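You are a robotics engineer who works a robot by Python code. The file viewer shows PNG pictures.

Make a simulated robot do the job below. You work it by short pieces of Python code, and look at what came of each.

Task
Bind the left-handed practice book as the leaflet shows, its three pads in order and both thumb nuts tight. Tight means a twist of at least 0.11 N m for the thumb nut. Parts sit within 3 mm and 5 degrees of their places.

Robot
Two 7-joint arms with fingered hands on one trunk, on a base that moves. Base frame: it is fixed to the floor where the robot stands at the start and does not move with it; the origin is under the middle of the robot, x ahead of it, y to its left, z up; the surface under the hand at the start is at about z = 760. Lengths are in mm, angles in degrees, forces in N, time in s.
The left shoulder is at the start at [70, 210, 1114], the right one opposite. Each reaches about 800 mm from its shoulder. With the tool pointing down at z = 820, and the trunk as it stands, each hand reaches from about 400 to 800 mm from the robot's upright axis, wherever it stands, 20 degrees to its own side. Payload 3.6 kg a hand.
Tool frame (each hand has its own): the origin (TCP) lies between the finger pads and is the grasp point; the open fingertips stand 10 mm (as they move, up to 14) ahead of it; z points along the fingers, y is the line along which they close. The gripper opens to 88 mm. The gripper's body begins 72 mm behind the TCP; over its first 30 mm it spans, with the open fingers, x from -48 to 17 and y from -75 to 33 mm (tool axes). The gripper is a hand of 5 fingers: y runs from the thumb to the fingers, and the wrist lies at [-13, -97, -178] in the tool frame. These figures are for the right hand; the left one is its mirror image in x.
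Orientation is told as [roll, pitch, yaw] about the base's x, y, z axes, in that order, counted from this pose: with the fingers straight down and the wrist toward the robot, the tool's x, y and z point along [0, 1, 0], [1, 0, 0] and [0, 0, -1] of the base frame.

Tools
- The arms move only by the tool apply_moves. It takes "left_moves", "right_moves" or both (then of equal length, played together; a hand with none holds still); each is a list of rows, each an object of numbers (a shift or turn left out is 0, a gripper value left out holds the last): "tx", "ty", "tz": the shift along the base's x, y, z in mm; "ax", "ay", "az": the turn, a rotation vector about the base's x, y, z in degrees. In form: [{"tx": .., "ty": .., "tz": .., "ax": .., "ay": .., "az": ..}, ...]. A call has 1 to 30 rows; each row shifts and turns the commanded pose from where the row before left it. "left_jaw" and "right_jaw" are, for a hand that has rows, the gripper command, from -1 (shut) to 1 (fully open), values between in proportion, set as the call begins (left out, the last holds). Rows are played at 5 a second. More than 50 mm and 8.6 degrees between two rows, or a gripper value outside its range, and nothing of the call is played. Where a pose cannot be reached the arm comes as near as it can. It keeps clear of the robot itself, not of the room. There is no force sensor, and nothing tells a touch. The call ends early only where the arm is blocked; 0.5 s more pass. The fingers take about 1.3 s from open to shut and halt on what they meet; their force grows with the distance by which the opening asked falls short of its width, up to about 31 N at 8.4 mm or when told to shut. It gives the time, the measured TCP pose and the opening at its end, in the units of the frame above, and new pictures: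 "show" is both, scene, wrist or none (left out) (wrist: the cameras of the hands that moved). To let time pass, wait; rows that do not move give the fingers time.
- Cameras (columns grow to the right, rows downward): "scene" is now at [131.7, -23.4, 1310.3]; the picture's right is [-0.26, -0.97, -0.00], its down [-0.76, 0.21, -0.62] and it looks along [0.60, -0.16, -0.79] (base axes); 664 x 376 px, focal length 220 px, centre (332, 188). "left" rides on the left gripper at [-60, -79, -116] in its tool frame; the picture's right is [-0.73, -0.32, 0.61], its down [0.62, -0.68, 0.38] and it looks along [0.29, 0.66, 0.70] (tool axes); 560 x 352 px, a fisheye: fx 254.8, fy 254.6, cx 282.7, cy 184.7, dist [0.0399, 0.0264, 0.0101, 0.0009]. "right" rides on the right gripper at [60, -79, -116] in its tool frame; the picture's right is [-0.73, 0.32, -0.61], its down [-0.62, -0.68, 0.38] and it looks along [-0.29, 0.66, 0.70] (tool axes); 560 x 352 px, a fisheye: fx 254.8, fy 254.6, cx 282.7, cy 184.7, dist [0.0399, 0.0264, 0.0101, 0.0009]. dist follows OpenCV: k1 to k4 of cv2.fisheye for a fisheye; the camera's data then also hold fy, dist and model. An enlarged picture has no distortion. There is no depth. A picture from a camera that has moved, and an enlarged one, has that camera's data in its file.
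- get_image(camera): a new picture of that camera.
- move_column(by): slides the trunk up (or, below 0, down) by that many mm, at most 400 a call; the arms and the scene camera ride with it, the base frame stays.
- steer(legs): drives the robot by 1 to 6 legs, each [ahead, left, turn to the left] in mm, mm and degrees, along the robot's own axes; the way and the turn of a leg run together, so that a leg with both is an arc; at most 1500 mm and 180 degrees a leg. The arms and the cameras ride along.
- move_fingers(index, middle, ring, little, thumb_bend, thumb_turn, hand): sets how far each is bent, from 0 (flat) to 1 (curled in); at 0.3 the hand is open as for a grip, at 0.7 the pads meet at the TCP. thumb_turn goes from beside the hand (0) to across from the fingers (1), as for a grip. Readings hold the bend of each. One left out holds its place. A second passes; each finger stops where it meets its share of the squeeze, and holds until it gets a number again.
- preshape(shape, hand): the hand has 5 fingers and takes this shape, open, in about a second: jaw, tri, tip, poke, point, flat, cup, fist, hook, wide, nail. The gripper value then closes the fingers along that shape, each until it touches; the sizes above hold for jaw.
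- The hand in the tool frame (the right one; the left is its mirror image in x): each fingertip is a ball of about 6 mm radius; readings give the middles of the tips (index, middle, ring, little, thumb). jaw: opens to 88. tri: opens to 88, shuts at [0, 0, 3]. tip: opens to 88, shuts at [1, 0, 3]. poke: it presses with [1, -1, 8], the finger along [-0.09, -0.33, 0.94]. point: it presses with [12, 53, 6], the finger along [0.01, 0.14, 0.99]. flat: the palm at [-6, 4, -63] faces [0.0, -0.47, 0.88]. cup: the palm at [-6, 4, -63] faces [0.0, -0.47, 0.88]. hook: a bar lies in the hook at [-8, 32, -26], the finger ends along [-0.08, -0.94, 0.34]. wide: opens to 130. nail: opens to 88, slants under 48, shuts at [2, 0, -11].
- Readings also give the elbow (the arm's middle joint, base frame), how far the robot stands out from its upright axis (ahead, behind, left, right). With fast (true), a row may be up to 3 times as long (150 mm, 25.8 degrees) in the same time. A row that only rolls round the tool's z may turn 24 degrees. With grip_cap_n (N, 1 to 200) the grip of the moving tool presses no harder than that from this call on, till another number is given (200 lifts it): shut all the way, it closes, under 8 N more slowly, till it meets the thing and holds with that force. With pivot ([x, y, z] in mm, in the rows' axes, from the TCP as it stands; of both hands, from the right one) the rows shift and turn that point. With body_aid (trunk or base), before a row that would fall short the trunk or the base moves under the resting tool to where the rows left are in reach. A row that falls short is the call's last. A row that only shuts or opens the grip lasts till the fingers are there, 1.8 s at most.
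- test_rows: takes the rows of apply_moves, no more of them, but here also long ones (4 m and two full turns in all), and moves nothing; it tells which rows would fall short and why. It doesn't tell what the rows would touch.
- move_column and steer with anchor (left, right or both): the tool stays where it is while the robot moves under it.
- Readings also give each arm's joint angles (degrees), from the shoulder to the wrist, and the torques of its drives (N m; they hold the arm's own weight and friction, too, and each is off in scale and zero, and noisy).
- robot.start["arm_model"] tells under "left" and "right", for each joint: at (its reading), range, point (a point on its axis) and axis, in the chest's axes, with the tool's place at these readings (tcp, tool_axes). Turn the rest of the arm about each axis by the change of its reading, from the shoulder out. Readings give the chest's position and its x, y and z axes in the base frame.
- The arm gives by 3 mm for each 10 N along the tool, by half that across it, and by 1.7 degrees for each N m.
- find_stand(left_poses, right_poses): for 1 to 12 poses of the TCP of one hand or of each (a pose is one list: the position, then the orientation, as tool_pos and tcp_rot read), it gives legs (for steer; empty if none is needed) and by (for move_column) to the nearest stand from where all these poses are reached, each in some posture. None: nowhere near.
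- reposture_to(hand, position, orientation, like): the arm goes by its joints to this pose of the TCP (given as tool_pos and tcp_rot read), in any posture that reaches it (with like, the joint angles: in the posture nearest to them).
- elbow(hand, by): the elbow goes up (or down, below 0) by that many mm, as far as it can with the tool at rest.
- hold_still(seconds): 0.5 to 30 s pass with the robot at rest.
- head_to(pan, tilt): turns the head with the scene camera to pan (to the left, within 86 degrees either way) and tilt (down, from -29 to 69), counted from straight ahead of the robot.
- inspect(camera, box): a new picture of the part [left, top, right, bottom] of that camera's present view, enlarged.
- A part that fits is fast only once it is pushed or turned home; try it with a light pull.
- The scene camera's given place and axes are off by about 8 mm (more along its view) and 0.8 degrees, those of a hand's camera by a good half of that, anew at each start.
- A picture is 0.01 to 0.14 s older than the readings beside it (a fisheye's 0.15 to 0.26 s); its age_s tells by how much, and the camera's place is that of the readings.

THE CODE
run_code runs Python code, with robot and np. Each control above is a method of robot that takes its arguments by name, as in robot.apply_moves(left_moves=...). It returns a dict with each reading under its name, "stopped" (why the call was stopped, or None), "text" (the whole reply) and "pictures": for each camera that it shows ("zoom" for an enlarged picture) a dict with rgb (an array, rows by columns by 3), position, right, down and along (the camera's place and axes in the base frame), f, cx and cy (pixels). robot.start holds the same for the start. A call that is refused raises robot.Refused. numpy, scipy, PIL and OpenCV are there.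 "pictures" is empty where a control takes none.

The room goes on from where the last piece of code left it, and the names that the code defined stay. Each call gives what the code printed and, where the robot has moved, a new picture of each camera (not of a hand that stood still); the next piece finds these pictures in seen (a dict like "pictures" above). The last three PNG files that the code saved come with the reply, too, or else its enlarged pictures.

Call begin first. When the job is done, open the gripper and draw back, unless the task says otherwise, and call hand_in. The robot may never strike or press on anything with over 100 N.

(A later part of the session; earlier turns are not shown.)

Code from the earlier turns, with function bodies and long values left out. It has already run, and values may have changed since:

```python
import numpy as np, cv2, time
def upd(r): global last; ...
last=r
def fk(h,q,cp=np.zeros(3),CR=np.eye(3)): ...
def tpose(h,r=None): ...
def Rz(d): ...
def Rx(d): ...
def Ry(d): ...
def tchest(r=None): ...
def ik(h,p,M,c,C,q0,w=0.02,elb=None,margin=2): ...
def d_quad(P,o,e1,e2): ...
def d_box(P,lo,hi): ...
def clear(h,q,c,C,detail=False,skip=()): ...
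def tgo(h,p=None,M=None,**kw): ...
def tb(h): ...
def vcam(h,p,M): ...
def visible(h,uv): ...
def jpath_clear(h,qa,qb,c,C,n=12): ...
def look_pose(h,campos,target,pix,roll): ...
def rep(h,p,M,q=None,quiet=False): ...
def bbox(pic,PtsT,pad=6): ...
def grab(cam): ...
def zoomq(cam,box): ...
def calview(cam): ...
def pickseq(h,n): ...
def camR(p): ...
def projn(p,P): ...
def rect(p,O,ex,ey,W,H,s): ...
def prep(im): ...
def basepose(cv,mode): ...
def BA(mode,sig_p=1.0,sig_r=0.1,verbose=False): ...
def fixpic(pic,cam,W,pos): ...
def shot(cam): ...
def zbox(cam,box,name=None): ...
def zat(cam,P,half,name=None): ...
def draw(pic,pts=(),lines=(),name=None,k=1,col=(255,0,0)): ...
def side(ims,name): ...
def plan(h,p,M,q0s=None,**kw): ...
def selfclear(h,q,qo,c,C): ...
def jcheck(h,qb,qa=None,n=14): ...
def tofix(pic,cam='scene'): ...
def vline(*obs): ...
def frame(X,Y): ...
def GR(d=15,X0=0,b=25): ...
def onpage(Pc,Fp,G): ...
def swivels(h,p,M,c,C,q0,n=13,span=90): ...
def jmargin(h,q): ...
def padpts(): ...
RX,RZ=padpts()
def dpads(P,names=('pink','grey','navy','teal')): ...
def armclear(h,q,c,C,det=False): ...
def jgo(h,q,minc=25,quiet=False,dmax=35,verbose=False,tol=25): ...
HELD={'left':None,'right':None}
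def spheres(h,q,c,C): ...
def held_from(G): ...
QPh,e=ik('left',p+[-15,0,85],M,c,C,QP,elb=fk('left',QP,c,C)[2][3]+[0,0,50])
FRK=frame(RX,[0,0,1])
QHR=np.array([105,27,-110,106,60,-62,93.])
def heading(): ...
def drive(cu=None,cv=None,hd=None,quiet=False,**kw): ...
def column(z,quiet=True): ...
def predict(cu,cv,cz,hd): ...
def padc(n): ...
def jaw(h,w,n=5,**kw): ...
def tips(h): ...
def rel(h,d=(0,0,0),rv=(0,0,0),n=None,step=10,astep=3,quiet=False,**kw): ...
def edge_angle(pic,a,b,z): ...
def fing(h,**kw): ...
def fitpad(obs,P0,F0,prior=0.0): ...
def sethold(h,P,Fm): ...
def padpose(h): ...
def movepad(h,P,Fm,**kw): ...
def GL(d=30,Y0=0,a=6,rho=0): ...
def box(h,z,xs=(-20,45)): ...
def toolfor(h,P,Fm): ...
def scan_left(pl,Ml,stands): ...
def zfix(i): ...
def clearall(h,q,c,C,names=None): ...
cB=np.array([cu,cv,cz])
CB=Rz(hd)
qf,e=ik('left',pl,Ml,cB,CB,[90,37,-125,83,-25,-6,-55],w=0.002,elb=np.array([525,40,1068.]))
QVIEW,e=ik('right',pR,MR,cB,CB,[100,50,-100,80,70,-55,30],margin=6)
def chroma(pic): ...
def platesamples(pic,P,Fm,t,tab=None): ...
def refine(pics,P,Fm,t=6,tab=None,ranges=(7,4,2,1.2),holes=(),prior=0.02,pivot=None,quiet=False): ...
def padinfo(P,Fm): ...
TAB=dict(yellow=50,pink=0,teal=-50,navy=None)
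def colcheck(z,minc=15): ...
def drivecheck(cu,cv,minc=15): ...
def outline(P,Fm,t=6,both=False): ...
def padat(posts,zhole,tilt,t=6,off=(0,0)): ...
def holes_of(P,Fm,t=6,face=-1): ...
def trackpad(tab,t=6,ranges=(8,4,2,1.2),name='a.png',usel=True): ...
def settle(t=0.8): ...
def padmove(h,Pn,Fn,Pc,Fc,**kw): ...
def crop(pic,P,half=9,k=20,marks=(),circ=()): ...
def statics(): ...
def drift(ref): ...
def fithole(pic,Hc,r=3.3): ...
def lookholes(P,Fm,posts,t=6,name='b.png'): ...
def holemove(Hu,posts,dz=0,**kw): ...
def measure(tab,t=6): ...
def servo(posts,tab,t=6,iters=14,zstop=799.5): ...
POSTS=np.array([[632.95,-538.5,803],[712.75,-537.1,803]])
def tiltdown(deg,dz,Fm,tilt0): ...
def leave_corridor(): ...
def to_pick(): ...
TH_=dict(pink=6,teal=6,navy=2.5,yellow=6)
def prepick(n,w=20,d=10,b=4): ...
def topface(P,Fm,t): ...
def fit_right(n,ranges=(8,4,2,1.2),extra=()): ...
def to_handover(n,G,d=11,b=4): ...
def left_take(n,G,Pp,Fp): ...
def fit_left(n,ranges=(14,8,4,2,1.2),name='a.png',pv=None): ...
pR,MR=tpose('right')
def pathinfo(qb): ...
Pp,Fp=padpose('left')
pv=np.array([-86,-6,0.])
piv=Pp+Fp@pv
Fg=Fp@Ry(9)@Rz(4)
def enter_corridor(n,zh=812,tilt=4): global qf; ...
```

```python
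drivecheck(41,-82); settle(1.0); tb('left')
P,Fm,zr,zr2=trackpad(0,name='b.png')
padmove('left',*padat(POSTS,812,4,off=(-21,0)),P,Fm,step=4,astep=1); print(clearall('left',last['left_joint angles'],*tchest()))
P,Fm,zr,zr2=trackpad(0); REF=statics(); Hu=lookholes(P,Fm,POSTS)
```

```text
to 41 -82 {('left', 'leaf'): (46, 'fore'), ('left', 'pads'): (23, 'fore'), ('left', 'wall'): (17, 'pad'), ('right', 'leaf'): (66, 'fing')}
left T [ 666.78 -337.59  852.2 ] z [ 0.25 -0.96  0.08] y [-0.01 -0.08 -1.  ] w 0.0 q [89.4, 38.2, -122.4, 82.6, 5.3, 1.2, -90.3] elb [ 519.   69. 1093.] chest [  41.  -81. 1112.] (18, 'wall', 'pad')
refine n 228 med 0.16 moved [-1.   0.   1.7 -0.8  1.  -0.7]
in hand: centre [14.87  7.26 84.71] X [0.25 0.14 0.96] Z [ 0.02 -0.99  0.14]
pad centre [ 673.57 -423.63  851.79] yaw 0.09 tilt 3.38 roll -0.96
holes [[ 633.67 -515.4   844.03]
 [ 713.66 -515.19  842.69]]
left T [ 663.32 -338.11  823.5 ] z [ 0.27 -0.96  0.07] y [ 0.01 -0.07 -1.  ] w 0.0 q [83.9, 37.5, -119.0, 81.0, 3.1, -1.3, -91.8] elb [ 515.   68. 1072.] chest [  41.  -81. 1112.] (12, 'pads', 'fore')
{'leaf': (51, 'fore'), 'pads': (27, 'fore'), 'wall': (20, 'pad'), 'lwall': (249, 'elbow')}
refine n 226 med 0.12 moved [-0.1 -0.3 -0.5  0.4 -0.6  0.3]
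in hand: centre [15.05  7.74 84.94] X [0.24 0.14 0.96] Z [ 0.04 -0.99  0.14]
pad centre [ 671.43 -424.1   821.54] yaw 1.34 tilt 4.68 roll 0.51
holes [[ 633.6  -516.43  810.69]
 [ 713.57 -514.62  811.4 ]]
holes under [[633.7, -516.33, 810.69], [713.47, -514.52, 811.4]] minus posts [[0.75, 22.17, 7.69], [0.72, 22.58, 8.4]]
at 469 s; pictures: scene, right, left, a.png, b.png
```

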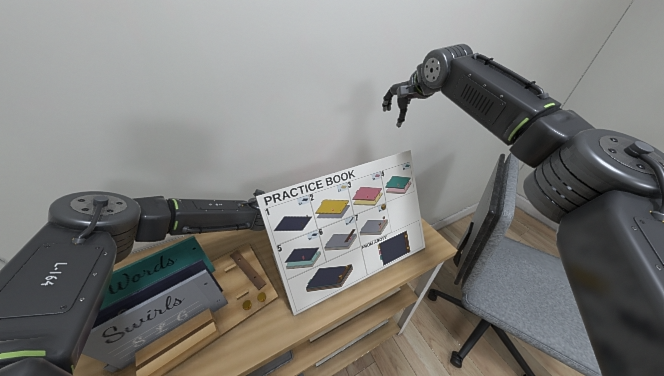

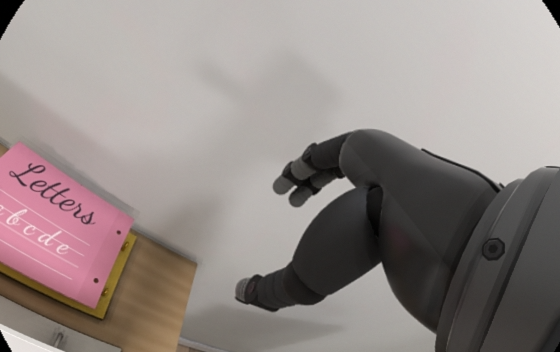

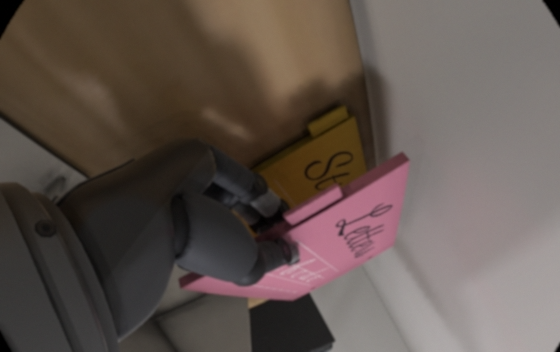

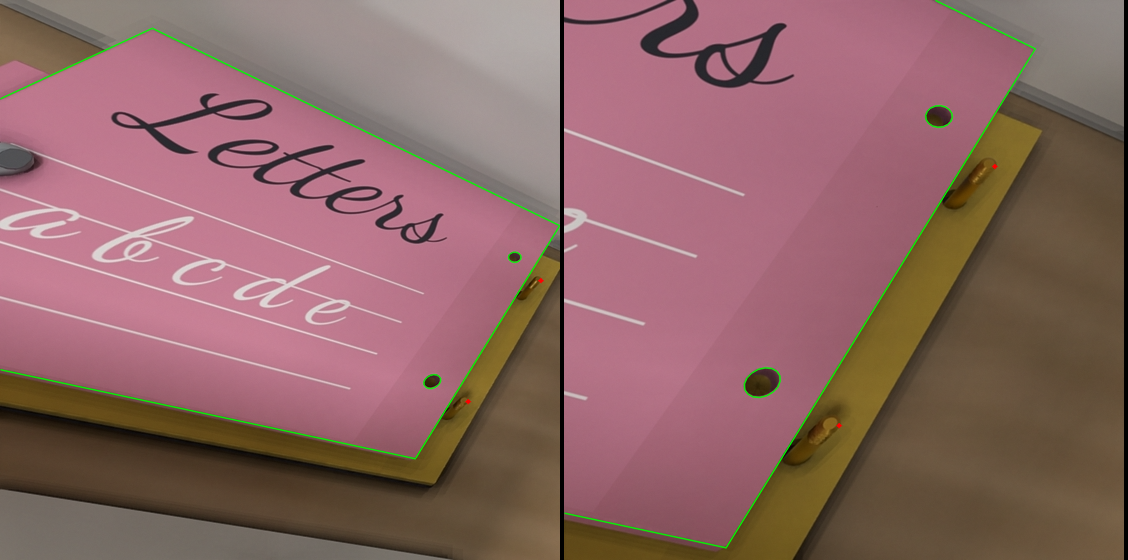

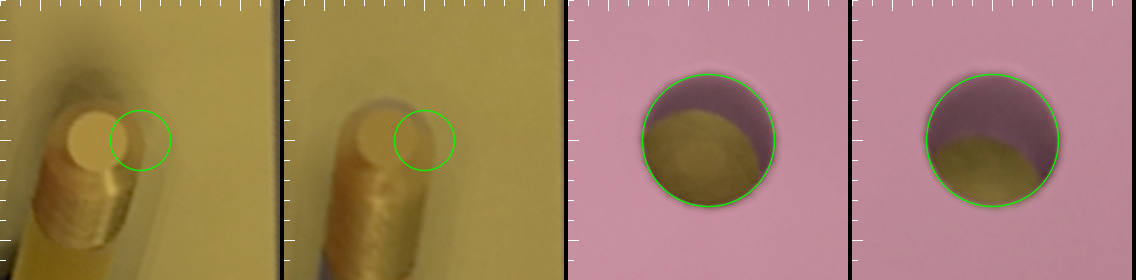

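```python
POSTS=np.array([[632.95,-536.4,803],[712.85,-535.25,803]])
P,Fm,Hu=servo(POSTS,0,iters=16)
```

```text
0 err [[0.8, 20.1, 7.7], [0.6, 20.7, 8.4]] tilt 4.7 tcp [ 663.5 -337.9  823.7]
1 err [[-0.4, -1.1, 6.2], [-0.5, -1.1, 6.7]] tilt 4.5 tcp [ 662.5 -358.7  821.7]
2 err [[0.3, -0.9, 4.8], [0.2, -0.9, 5.5]] tilt 4.6 tcp [ 663.8 -359.1  822.3]
3 err [[1.2, 0.1, 4.2], [1.0, 0.1, 4.6]] tilt 4.5 tcp [ 665.9 -357.6  820.8]
4 err [[-0.2, -0.0, 2.5], [-0.3, -0.1, 3.0]] tilt 4.5 tcp [ 662.3 -357.9  817.7]
5 err [[0.2, -0.7, 0.5], [0.1, -0.6, 1.6]] tilt 4.6 tcp [ 663.2 -358.8  818.2]
6 err [[-0.1, 0.8, -0.8], [-0.2, 0.7, -0.2]] tilt 4.4 tcp [ 663.8 -356.8  816.2]
7 err [[0.2, -0.2, -5.5], [0.1, -0.3, -4.3]] tilt 4.5 tcp [ 664.2 -359.5  810.7]
entered
at 481 s; pictures: scene, left, a.png
```

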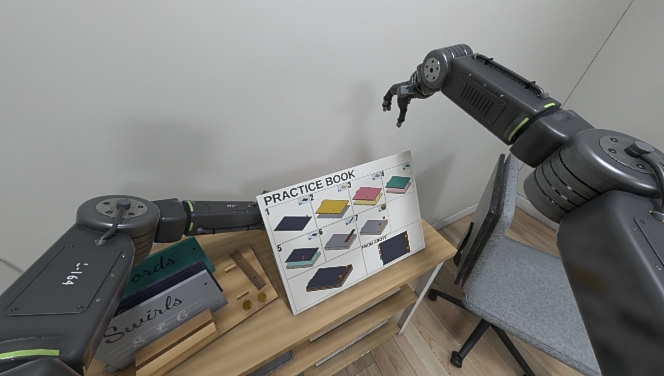

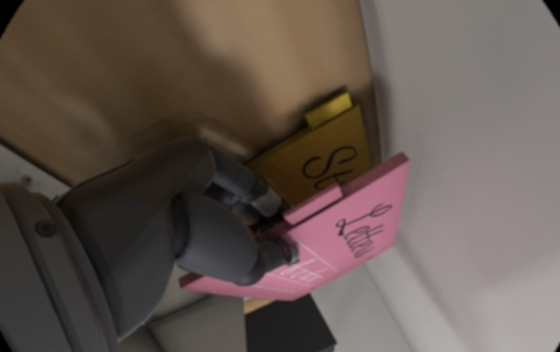

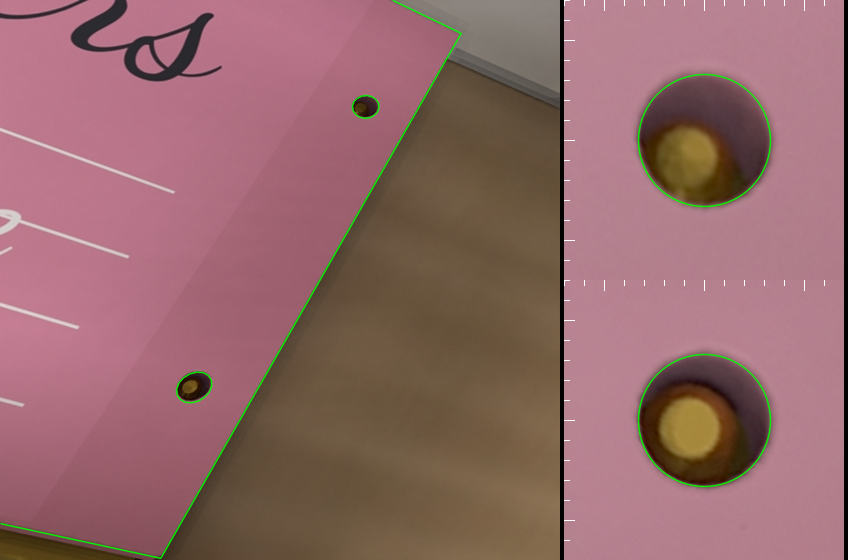

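```python
tiltdown(3.5,0,Fm,4.5)
P,Fm,zr,zr2=trackpad(0,name='b.png')
if holes_of(P,Fm)[:,2].max()<794:
    fing('left',thumb_bend=0.55); settle()
    R=shot('right'); L=shot('left'); zr=zat('right',[672,-440,790],140); side([zr,L],'a.png')
```

```text
left T [ 663.48 -357.91  813.  ] z [ 0.26 -0.97  0.01] y [ 0.01 -0.01 -1.  ] w 0.0 q [86.5, 31.0, -124.9, 75.8, 4.9, -0.5, -88.5] elb [ 516.   37. 1080.] chest [  41.  -81. 1112.] (21, 'wall', 'pad')
{'leaf': (35, 'fore'), 'pads': (45, 'fore'), 'wall': (22, 'pad'), 'lwall': (264, 'upper')}
refine n 236 med 0.08 moved [ 0.7 -2.5  0.8 -1.8  3.1  0.4]
in hand: centre [14.68  7.57 86.49] X [0.24 0.12 0.96] Z [-0.02 -0.99  0.13]
pad centre [ 671.29 -445.48  806.37] yaw 0.82 tilt 6.21 roll -2.04
holes [[ 632.52 -537.33  794.86]
 [ 712.45 -535.88  792.01]]
at 484 s; pictures: scene, left, b.png
```

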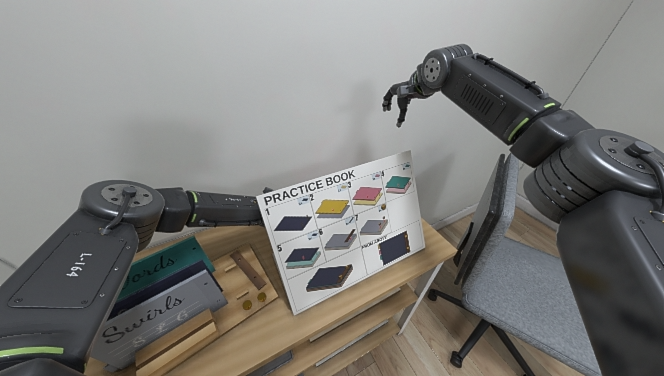

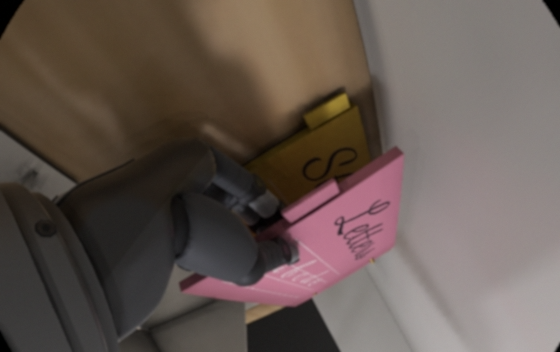

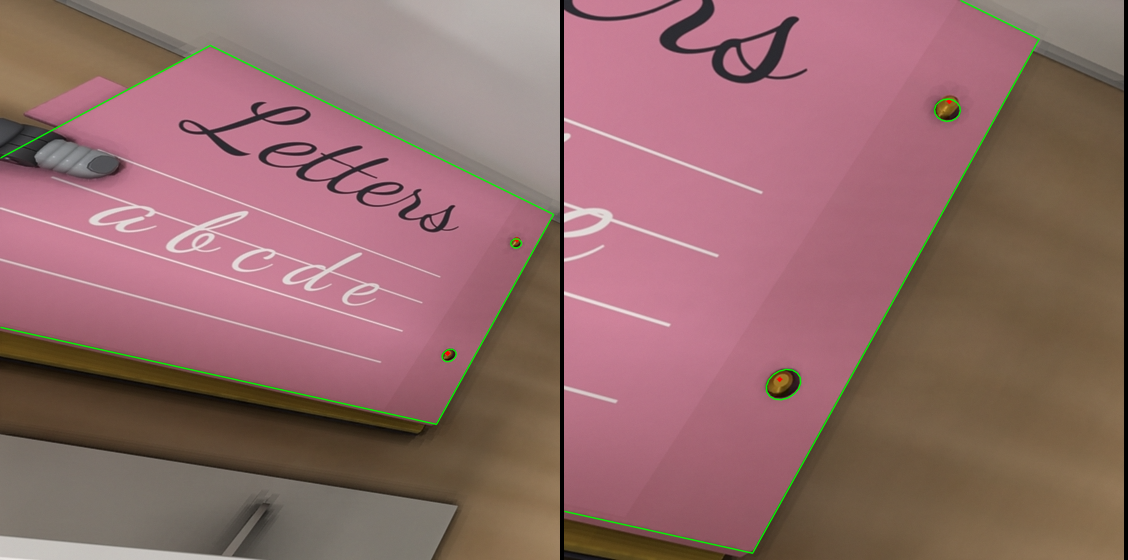

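```python
rel('left',[0,0.7,-2.5],n=3); settle()
P,Fm,zr,zr2=trackpad(0,name='b.png')
fing('left',thumb_bend=0.55); settle()
R=shot('right'); L=shot('left'); zr=zat('right',[672,-440,790],140); side([zr,L],'a.png')
```

```text
left T [ 663.47 -359.83  810.7 ] z [ 0.25 -0.97  0.01] y [ 0.01 -0.01 -1.  ] w 0.0 q [86.1, 30.9, -124.6, 75.4, 4.7, -0.4, -88.6] elb [ 513.   34. 1077.] chest [  41.  -82. 1112.] (20, 'wall', 'pad')
refine n 234 med 0.11 moved [-0.9  1.6 -0.3  0.3 -0.3 -0.4]
in hand: centre [15.13  7.84 84.67] X [0.25 0.12 0.96] Z [-0.01 -0.99  0.13]
pad centre [ 670.78 -445.48  803.5 ] yaw 0.57 tilt 6.71 roll -1.89
holes [[ 631.61 -537.05  791.09]
 [ 711.56 -535.95  788.45]]
left [0.7, 0.7, 1.0, 1.0, 0.6, 1.0] [[-8.5, 5.1, 3.8], [8.9, 4.2, 3.0], [21.2, -3.3, -55.7], [30.6, -5.5, -58.6], [3.1, -23.5, 2.3]] 14.9
at 488 s; pictures: scene, left, b.png, a.png
```

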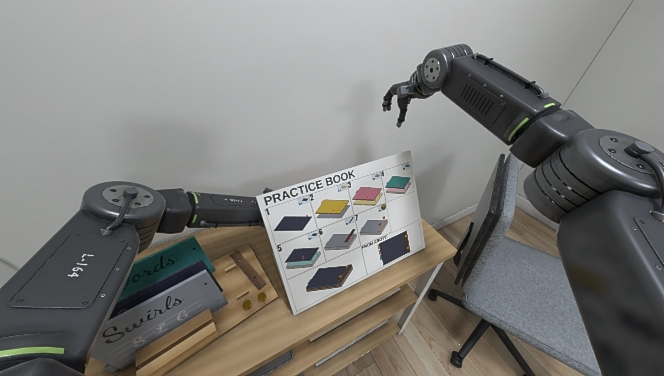

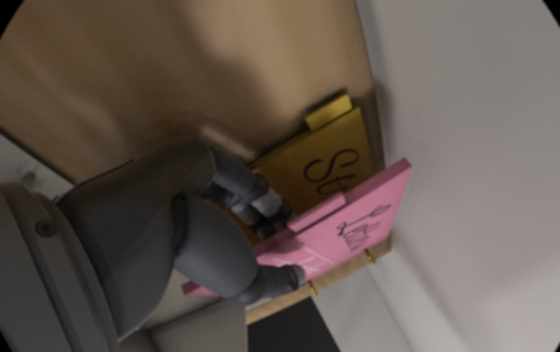

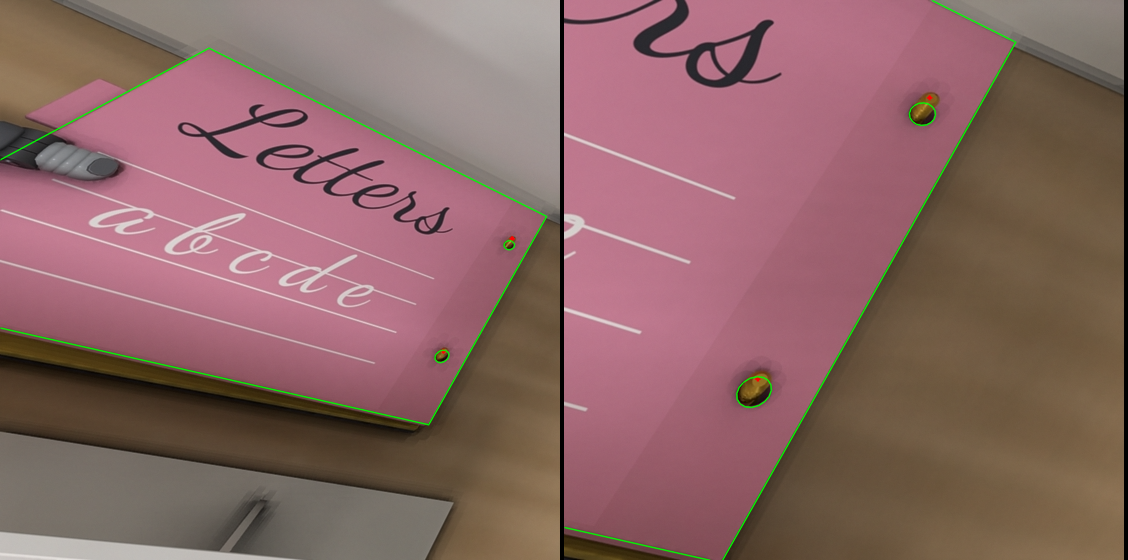

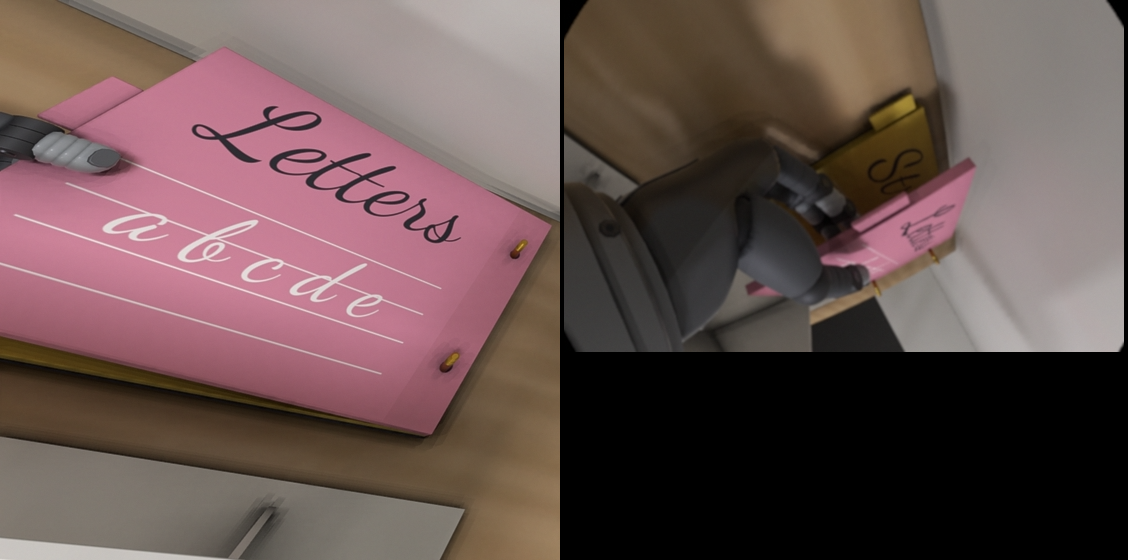

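```python
HELD['left']=None
c,C=tchest(); p,M=tpose('left'); q,e=ik('left',p+[0,50,3],M,c,C,last['left_joint angles']); print(clearall('left',q,c,C))
rel('left',[0,50,3],n=3); settle()
print(clearall('left',last['left_joint angles'],*tchest()))
def checkseat(n,z):
    R=shot('right'); L=shot('left'); zr=zat('right',[672,-440,780],140); zr2=zat('right',[673,-530,790],62)
    P,Fm=refine([zr,zr2,R,L],*padat(POSTS,z,0,TH_[n]),t=TH_[n],tab=TAB[n],ranges=(10,6,3,1.5)); padinfo(P,Fm); print(holes_of(P,Fm,TH_[n]))
    side([draw(zr,POSTS,outline(P,Fm,TH_[n])),draw(zr2,POSTS,outline(P,Fm,TH_[n]))],'a.png'); return P,Fm
P,Fm=checkseat('pink',769)
```

```text
{'leaf': (63, 'fore'), 'pads': (19, 'fore'), 'wall': (51, 'cam'), 'lwall': (240, 'elbow')}
left T [ 663.04 -306.19  812.  ] z [ 0.26 -0.97  0.01] y [ 0.01 -0.01 -1.  ] w 13.4 q [86.4, 40.4, -123.7, 83.7, 1.5, -0.7, -90.6] elb [ 513.   88. 1080.] chest [  41.  -81. 1112.] (-1, 'pads', 'fore')
{'leaf': (66, 'fore'), 'pads': (15, 'fore'), 'wall': (53, 'cam'), 'lwall': (233, 'elbow')}
refine n 215 med 0.18 moved [ 0.2 -0.2  2.4  0.4 -0.6  0.1]
pad centre [ 671.79 -444.    774.35] yaw 0.93 tilt 0.42 roll 0.59
[[ 633.33 -536.61  770.27]
 [ 713.32 -535.31  771.09]]
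at 490 s; pictures: scene, left, a.png
```

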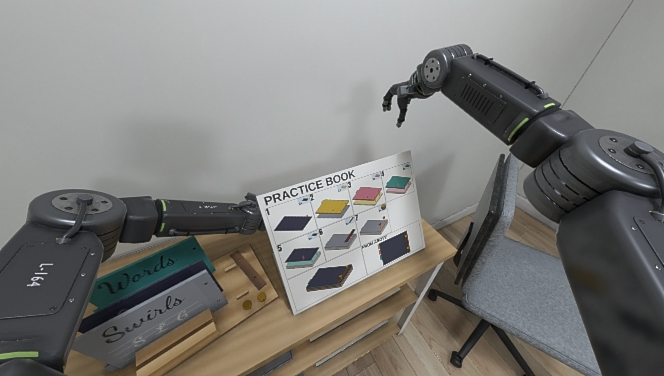

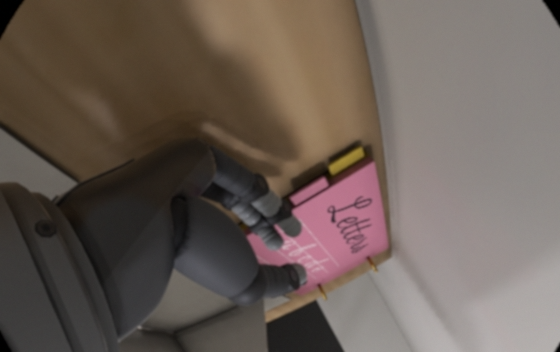

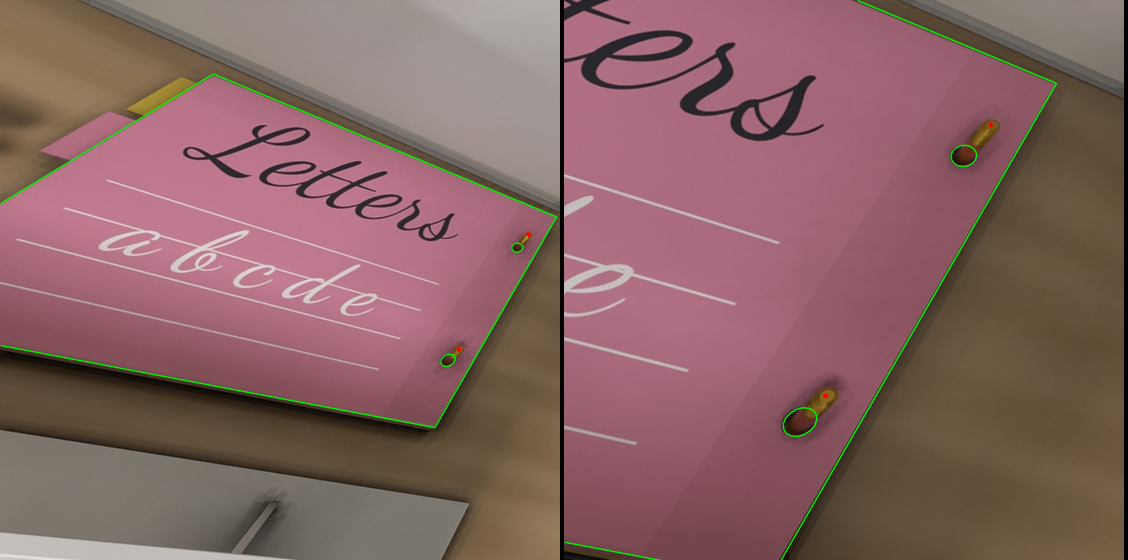

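```python
def leave_corridor():
    colcheck(1400,minc=10)
    drive(-100,None,quiet=True); drive(None,-200,quiet=True)
leave_corridor()
to_pick()
pr,Mr,R,zr,zs,z2,zfar=prepick('teal',w=26,d=12)
side([draw(z2,tips('right'),topface(padc('teal'),FRK,6)),draw(zs,tips('right'),topface(padc('teal'),FRK,6)+outline(padc('teal'),FRK))],'a.png')
print(clearall('right',last['right_joint angles'],*tchest()),clearall('left',last['left_joint angles'],*tchest()))
```

```text
to 1400 {('left', 'leaf'): (30, 'wrist'), ('left', 'pads'): (15, 'fore'), ('left', 'wall'): (53, 'cam'), ('right', 'leaf'): (66, 'fing')}
left T [ 280.4  -294.58 1649.9 ] z [-0.58 -0.57  0.58] y [ 0.73 -0.05  0.68] w 13.2 q [104.6, 30.9, -93.3, 104.2, -87.6, -61.8, -91.4] elb [ 204.   75. 1467.] chest [-136. -267. 1397.] (245, 'lwall', 'elbow')
right T [ 360.66  -87.65 1051.6 ] z [-0.03  0.14 -0.99] y [ 0.99  0.17 -0.01] w 58.6 q [66.1, -5.7, -93.3, 75.5, 31.4, -68.2, 84.7] elb [ 205. -422. 1271.] chest [-136. -267. 1397.] (131, 'leaf', 'fing')
right width 23.7 [[6.6, 20.1, 4.2], [-7.5, 18.6, 2.9], [-20.5, -5.6, -45.2], [-31.2, -7.0, -52.2], [0.0, -18.7, 3.3]]
right T [571.61  88.37 932.8 ] z [-0.02  0.07 -1.  ] y [ 0.98  0.18 -0.01] w 23.7 q [65.6, -8.7, -94.9, 70.1, 31.2, -68.2, 82.1] elb [ 408. -234. 1169.] chest [  72.  -93. 1294.] (7, 'pads', 'fing')
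{'leaf': (110, 'fore'), 'pads': (10, 'fing'), 'wall': (160, 'hand'), 'lwall': (232, 'cam')} {'leaf': (329, 'wrist'), 'pads': (377, 'upper'), 'wall': (200, 'wrist'), 'lwall': (72, 'elbow')}
at 529 s; pictures: scene, right, left, a.png
```

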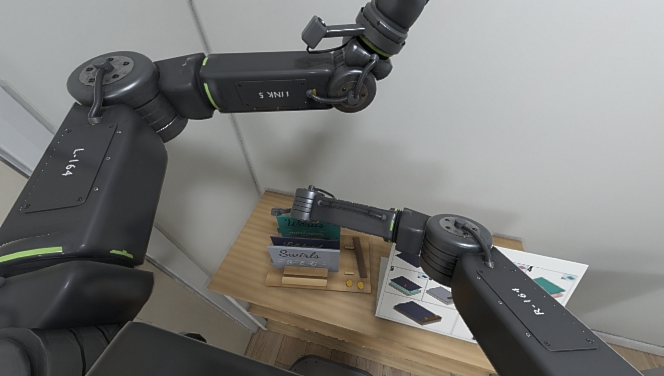

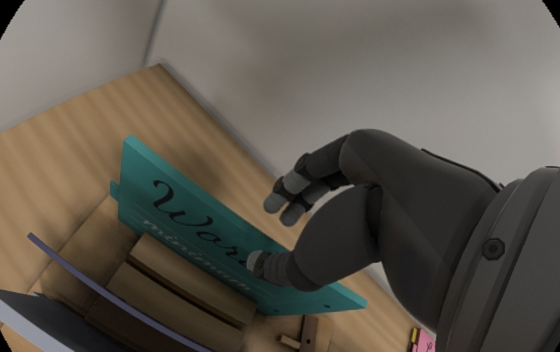

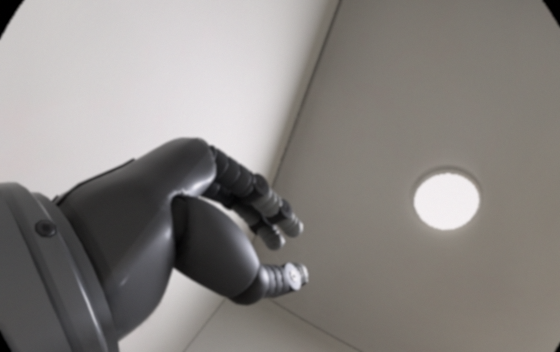

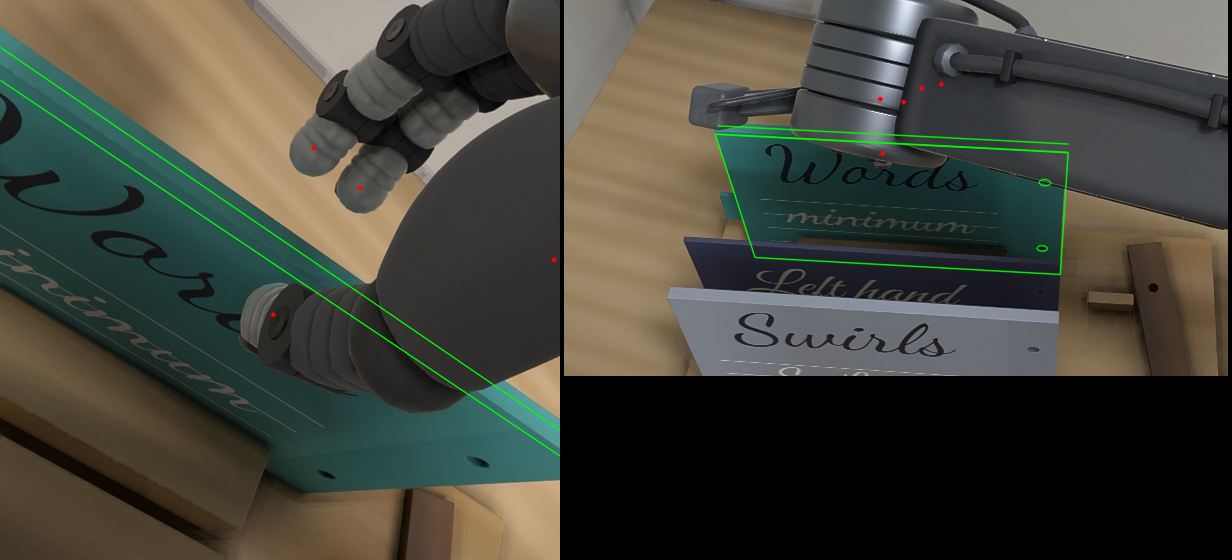

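```python
rel('right',-RX*18-RZ*1.5,step=6,quiet=True); rel('right',[0,0,-26],step=5)
jaw('right',0,n=7)
rel('right',[0,0,45],step=6); settle(); print(last['right_fingertips'])
HELD['right']=held_from(GR(d=12,X0=-18,b=4)); TAB['teal']=-15; TAB['pink']=20
column(1400); rel('right',[0,0,30],step=10,quiet=True); settle(1.0)
P,Fm,zs,zr=fit_right('teal')
im,_=rect(zs,P+Fm@np.array([-130,90,0]),Fm[:,0],-Fm[:,1],260*3,180*3,3); im=im.copy()
for y in range(-70,80,10): cv2.line(im,(0,(90-y)*3),(20 if y else 40,(90-y)*3),(255,0,0),1)
side([im,draw(zr,[],outline(P,Fm))],'a.png')
```

```text
right T [570.95 104.76 906.4 ] z [-0.02  0.07 -1.  ] y [ 0.98  0.18 -0.  ] w 23.7 q [61.0, -13.3, -94.0, 61.7, 27.5, -65.1, 80.3] elb [ 391. -211. 1151.] chest [  72.  -93. 1294.] (-20, 'pads', 'fing')
right width 0.0 [[8.4, 5.2, 3.9], [-7.3, 6.8, 2.9], [-20.9, -6.3, -52.8], [-29.5, -5.9, -57.7], [1.1, -6.6, 2.6]]
right T [567.5  106.86 951.  ] z [-0.02  0.07 -1.  ] y [ 0.98  0.18 -0.  ] w 0.0 q [64.4, -11.7, -90.6, 68.4, 29.6, -71.2, 79.3] elb [ 401. -222. 1165.] chest [  73.  -93. 1293.] (24, 'pads', 'fing')
[[8.4, 4.7, 4.4], [-8.2, 6.6, 1.8], [-21.3, -4.1, -54.6], [-31.2, -4.5, -59.3], [0.1, -6.4, 3.1]]
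refine n 200 med 0.08 moved [-2.7  0.8 -1.4  1.5  2.   1.8]
in hand: centre [-21.17  -2.49  62.1 ] X [-1.    0.03 -0.04] Z [-0.03 -1.   -0.03]
at 541 s; pictures: scene, right, left, a.png
```

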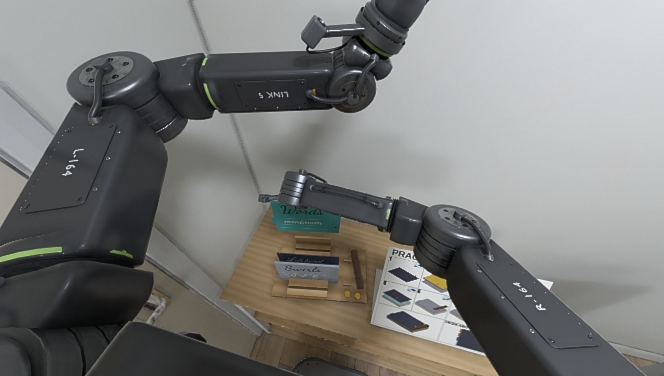

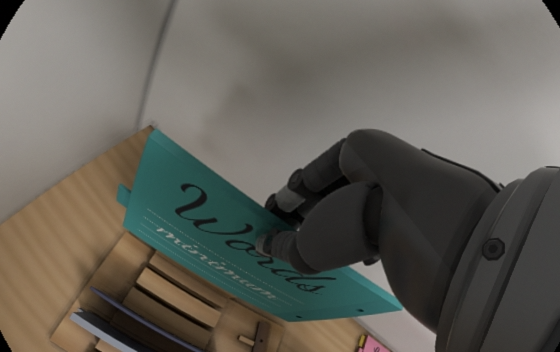

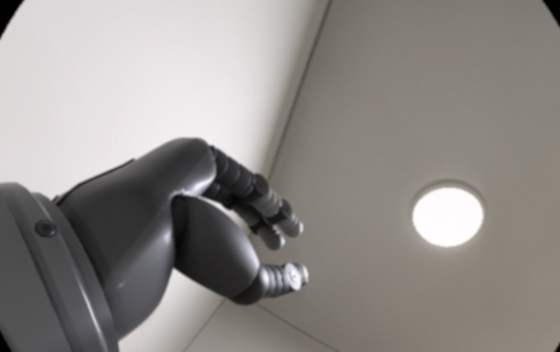

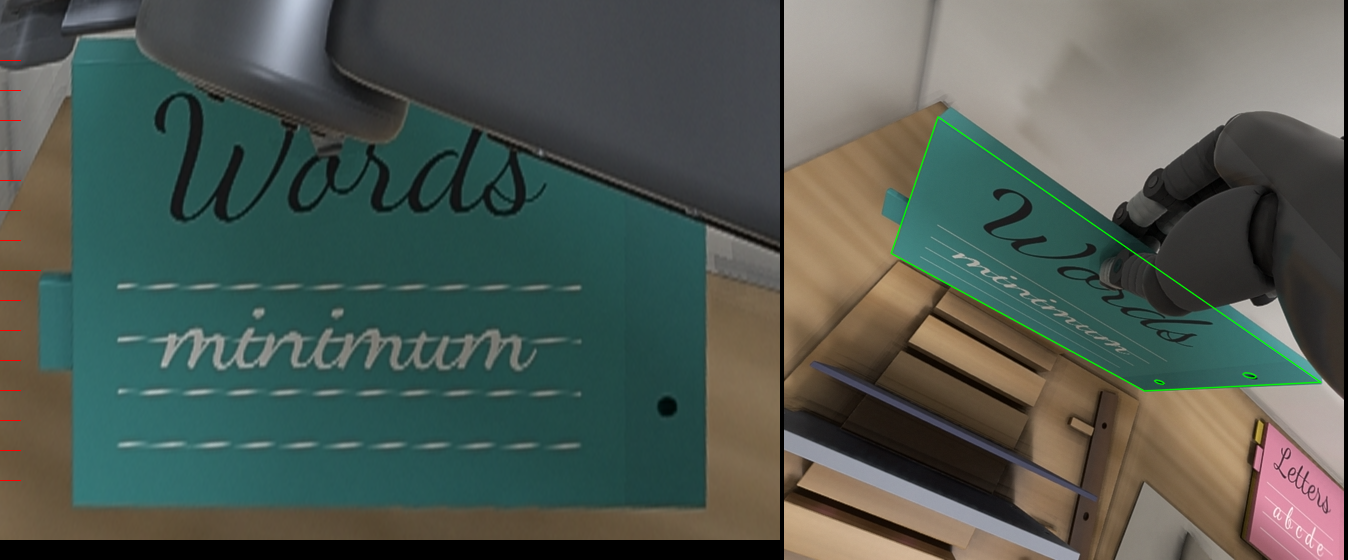

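```python
def FVa(al): return frame([0,-np.cos(np.radians(al)),-np.sin(np.radians(al))],[0,-np.sin(np.radians(al)),np.cos(np.radians(al))])
QVR=np.array([72,53,-88,110,50,-26,91.]); QVL=np.array([80,52,-94,108,-122,23,-88.])
def to_handoverV(n,G,al):
    drive(-135,None,quiet=True); drive(-135,-270,0,quiet=True); upd(robot.head_to(pan=0,tilt=40))
    assert jgo('right',QHR,quiet=True)
    c,C=tchest(); pr,Mr=toolfor('right',c+np.array([545,-45,-280]),FVa(al)); q,e=ik('right',pr,Mr,c,C,QVR); print(q.round(),e)
    assert jgo('right',q,quiet=True,dmax=20); settle(2.0)
    P,Fm,zs,zr=fit_right(n,ranges=(14,8,4,2,1.2)); padinfo(P,Fm)
    upd(robot.preshape(shape='tri',hand='left')); jaw('left',40,n=3)
    pl,Ml=onpage(P,Fm,G); c,C=tchest()
    q,e=ik('left',pl-Ml[:,2]*90+[0,50,0],Ml,c,C,QVL); print(q.round(),jcheck('left',q))
    assert jcheck('left',q)[1][0]>25
    assert jgo('left',q,quiet=True,tol=40)
    tgo('left',pl-Ml[:,2]*50,Ml,step=20,astep=3); settle()
    L=shot('left'); zl=zat('left',P-Fm[:,0]*50,90); P2,F2,zs,zr=fit_right(n,ranges=(5,3,1.5),extra=[zl])
    side([draw(zs,tips('left'),outline(P2,F2,TH_[n])),draw(zl,tips('left'),outline(P2,F2,TH_[n]))],'a.png')
    return P2,F2
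GLL=GL(d=19,Y0=-19,a=5)
Pp,Fp=to_handoverV('teal',GLL,57)
```

```text
[ 65.  57. -86. 107.  51. -13.  94.] 0.003394201002289837
refine n 218 med 0.24 moved [ 0.5 -6.3 -3.8 -5.4 -0.2  0.7]
in hand: centre [-27.63  -1.64  58.63] X [-0.99  0.04 -0.13] Z [-0.04 -1.   -0.04]
pad centre [ 409.12 -326.03 1112.53] yaw 1.0 tilt 51.74 roll 38.26
left width 39.7 [[-6.9, 26.4, 3.5], [8.4, 25.3, 2.8], [20.9, -5.4, -45.8], [30.7, -5.7, -51.9], [0.2, -27.4, 3.5]]
[  88.   61.  -95.  112. -109.   31. -103.] ((129, 'lwall', 'elbow'), array([ 90, 129]))
left T [ 407.24 -225.74 1204.1 ] z [ 0.01 -0.69 -0.73] y [1.   0.01 0.  ] w 39.7 q [82.1, 49.4, -92.8, 112.2, -129.3, 35.2, -83.5] elb [ 147.  149. 1358.] chest [-136. -277. 1393.] (169, 'lwall', 'elbow')
refine n 277 med 0.3 moved [ 0.7  1.2  0.8 -0.3 -0.5  0.2]
in hand: centre [-26.3   -0.96  59.29] X [-0.99  0.05 -0.14] Z [-0.05 -1.   -0.04]
at 568 s; pictures: scene, right, left, a.png
```

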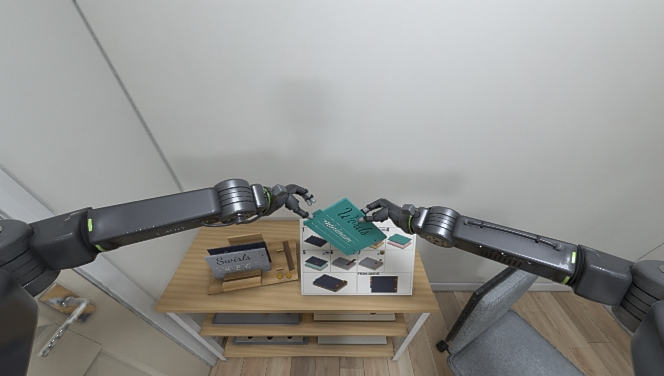

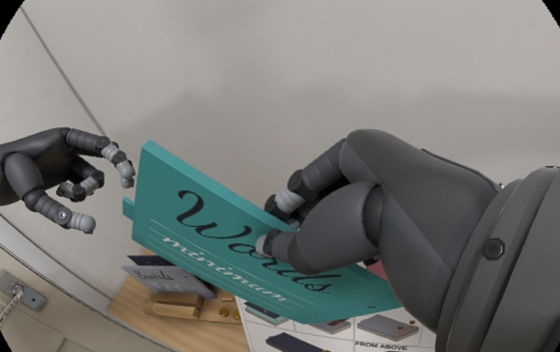

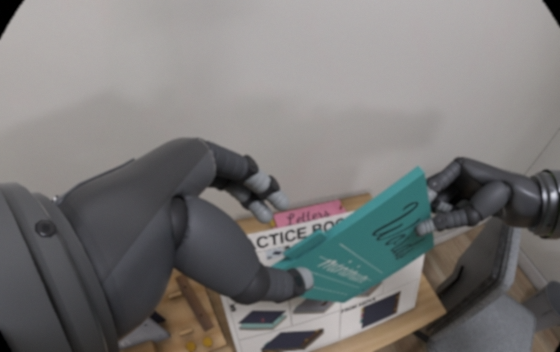

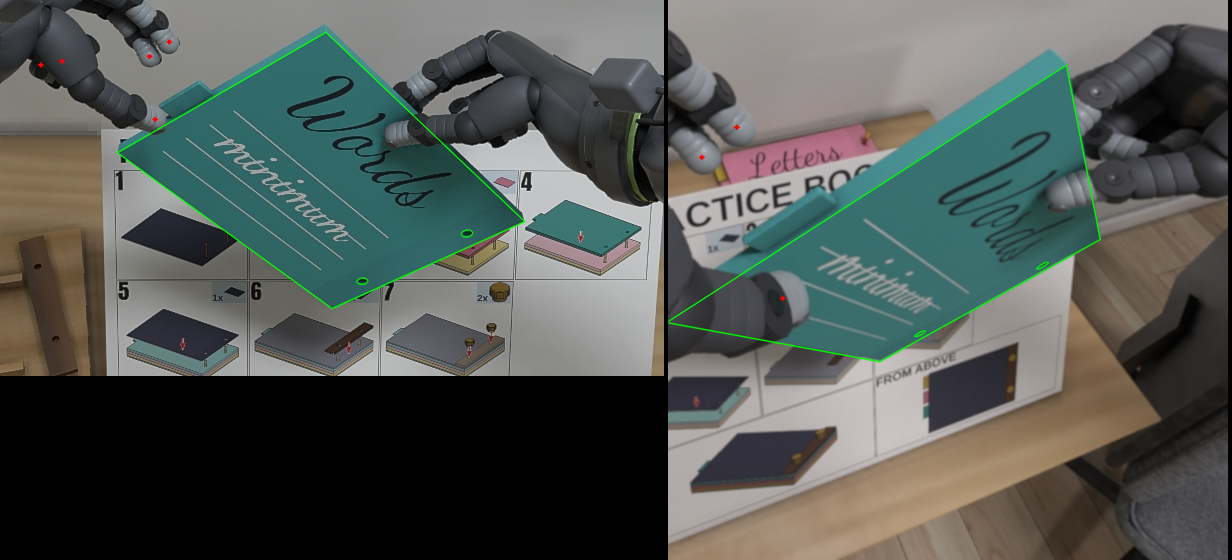

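```python
left_take('teal',GLL,Pp,Fp)
```

```text
left T [ 404.56 -228.78 1197.8 ] z [ 0.02 -0.69 -0.73] y [1.   0.02 0.01] w 39.7 q [80.4, 49.0, -92.1, 112.7, -132.9, 35.8, -81.1] elb [ 148.  147. 1357.] chest [-136. -277. 1393.] (170, 'lwall', 'elbow')
left T [ 408.24 -256.44 1165.3 ] z [ 0.02 -0.69 -0.72] y [1.   0.02 0.01] w 39.7 q [74.8, 43.7, -90.9, 109.1, -140.7, 35.9, -76.9] elb [ 161.  127. 1329.] chest [-136. -277. 1393.] (148, 'leaf', 'fing')
left width 12.7 [[-7.7, 13.2, 2.8], [7.2, 13.1, 3.9], [21.1, -6.5, -47.3], [31.1, -6.7, -52.0], [-0.5, -15.0, 3.2]]
left width 0.0 [[-8.2, 7.3, 3.5], [6.4, 7.2, 2.8], [21.1, -5.2, -55.4], [30.7, -5.1, -59.6], [-0.2, -5.8, 1.4]]
at 575 s; pictures: scene, left, a.png
```

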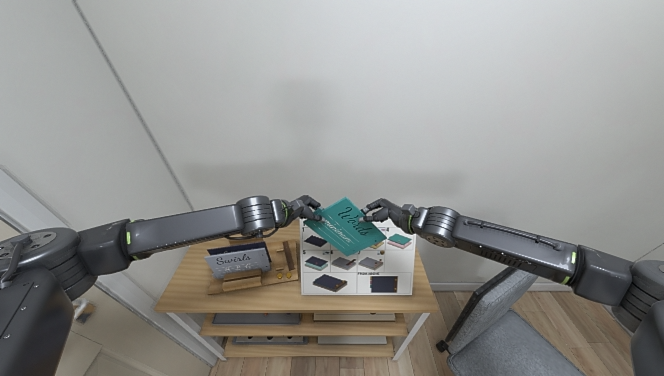

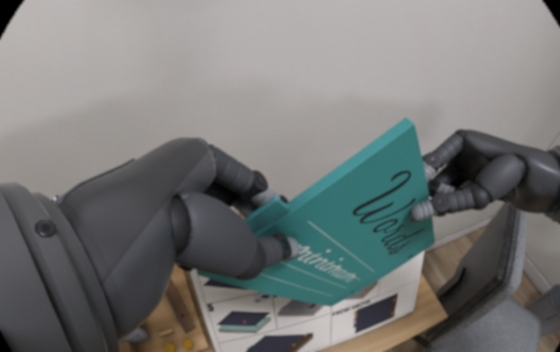

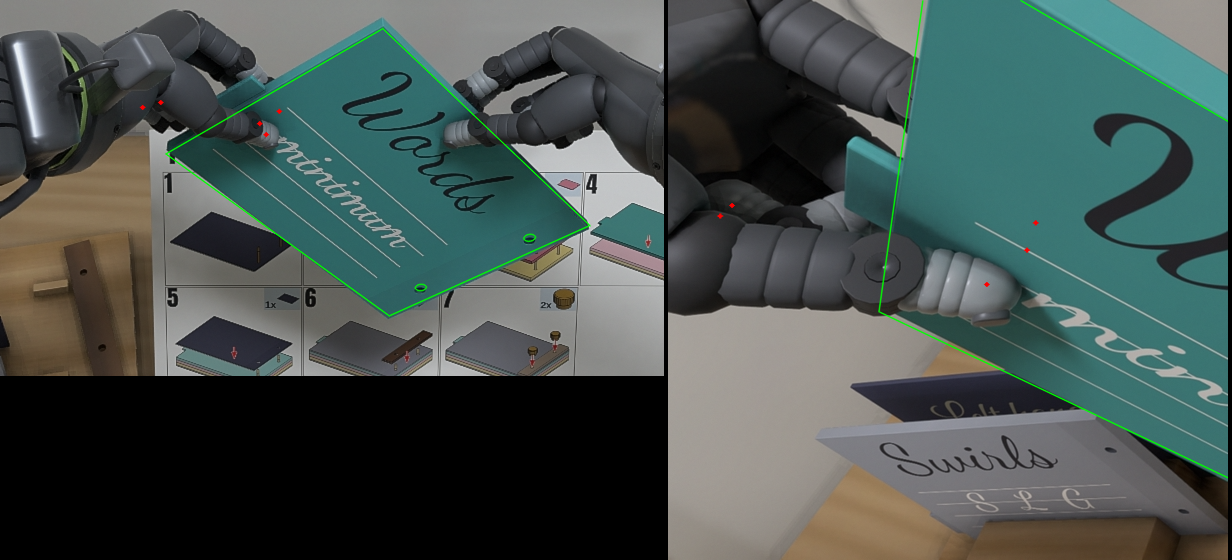

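```python
def release_and_level(n,Pp,Fp,droop=8):
    sethold('left',Pp,Fp); HELD['right']=None
    jaw('right',40,n=6); settle(1.0)
    P,Fm=fit_left(n,ranges=(20,12,8,4,2,1.2),name='b.png')
    pR,MR=tpose('right'); rel('right',-MR[:,2]*70+[-30,-130,30],step=25,quiet=True)
    assert jcheck('left',QPh)[1][0]>30
    assert jgo('left',QPh,dmax=20); settle(1.5)
    Pp,Fp=padpose('left'); pv=np.array([-86,GLL[0][1],0.]); piv=Pp+Fp@pv; Fg=Fp@Ry(droop); sethold('left',piv-Fg@pv,Fg)
    return fit_left(n,ranges=(20,12,8,4,2,1.2))
P,Fm=release_and_level('teal',Pp,Fp)
```

```text
in hand: centre [-12.83  -1.43  86.04] X [ 0.09 -0.    1.  ] Z [ 0. -1. -0.]
right width 40.2 [[7.6, 26.1, 2.8], [-7.7, 26.0, 2.4], [-20.9, -5.8, -47.8], [-30.7, -6.9, -52.6], [0.2, -26.8, 3.7]]
refine n 215 med 0.25 moved [-2.3  7.5 -7.7  7.3  2.2 -1.3]
in hand: centre [-2.13 -3.66 86.39] X [ 0.22 -0.05  0.97] Z [-0.01 -1.   -0.05]
pad centre [ 406.39 -317.6  1103.77] yaw -3.06 tilt 58.86 roll 31.09
left T [ 502.85 -191.26 1218.8 ] z [ 0.53 -0.85 -0.03] y [-0.03  0.01 -1.  ] w 0.0 q [105.8, 36.3, -131.0, 86.3, -18.0, 17.4, -64.2] elb [ 184.   98. 1458.] chest [-137. -278. 1406.] (113, 'wall', 'pad')
in hand: centre [-2.21  8.33 86.12] X [0.21 0.09 0.97] Z [ 0.02 -1.    0.09]
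refine n 236 med 0.21 moved [-3.3 -0.8 -3.2  1.6  2.4 -1.2]
in hand: centre [ 0.98 11.58 85.07] X [0.24 0.13 0.96] Z [ 0.   -0.99  0.14]
pad centre [ 546.96 -264.31 1206.07] yaw 18.0 tilt 8.44 roll -2.91
at 590 s; pictures: scene, right, left, b.png, a.png
```

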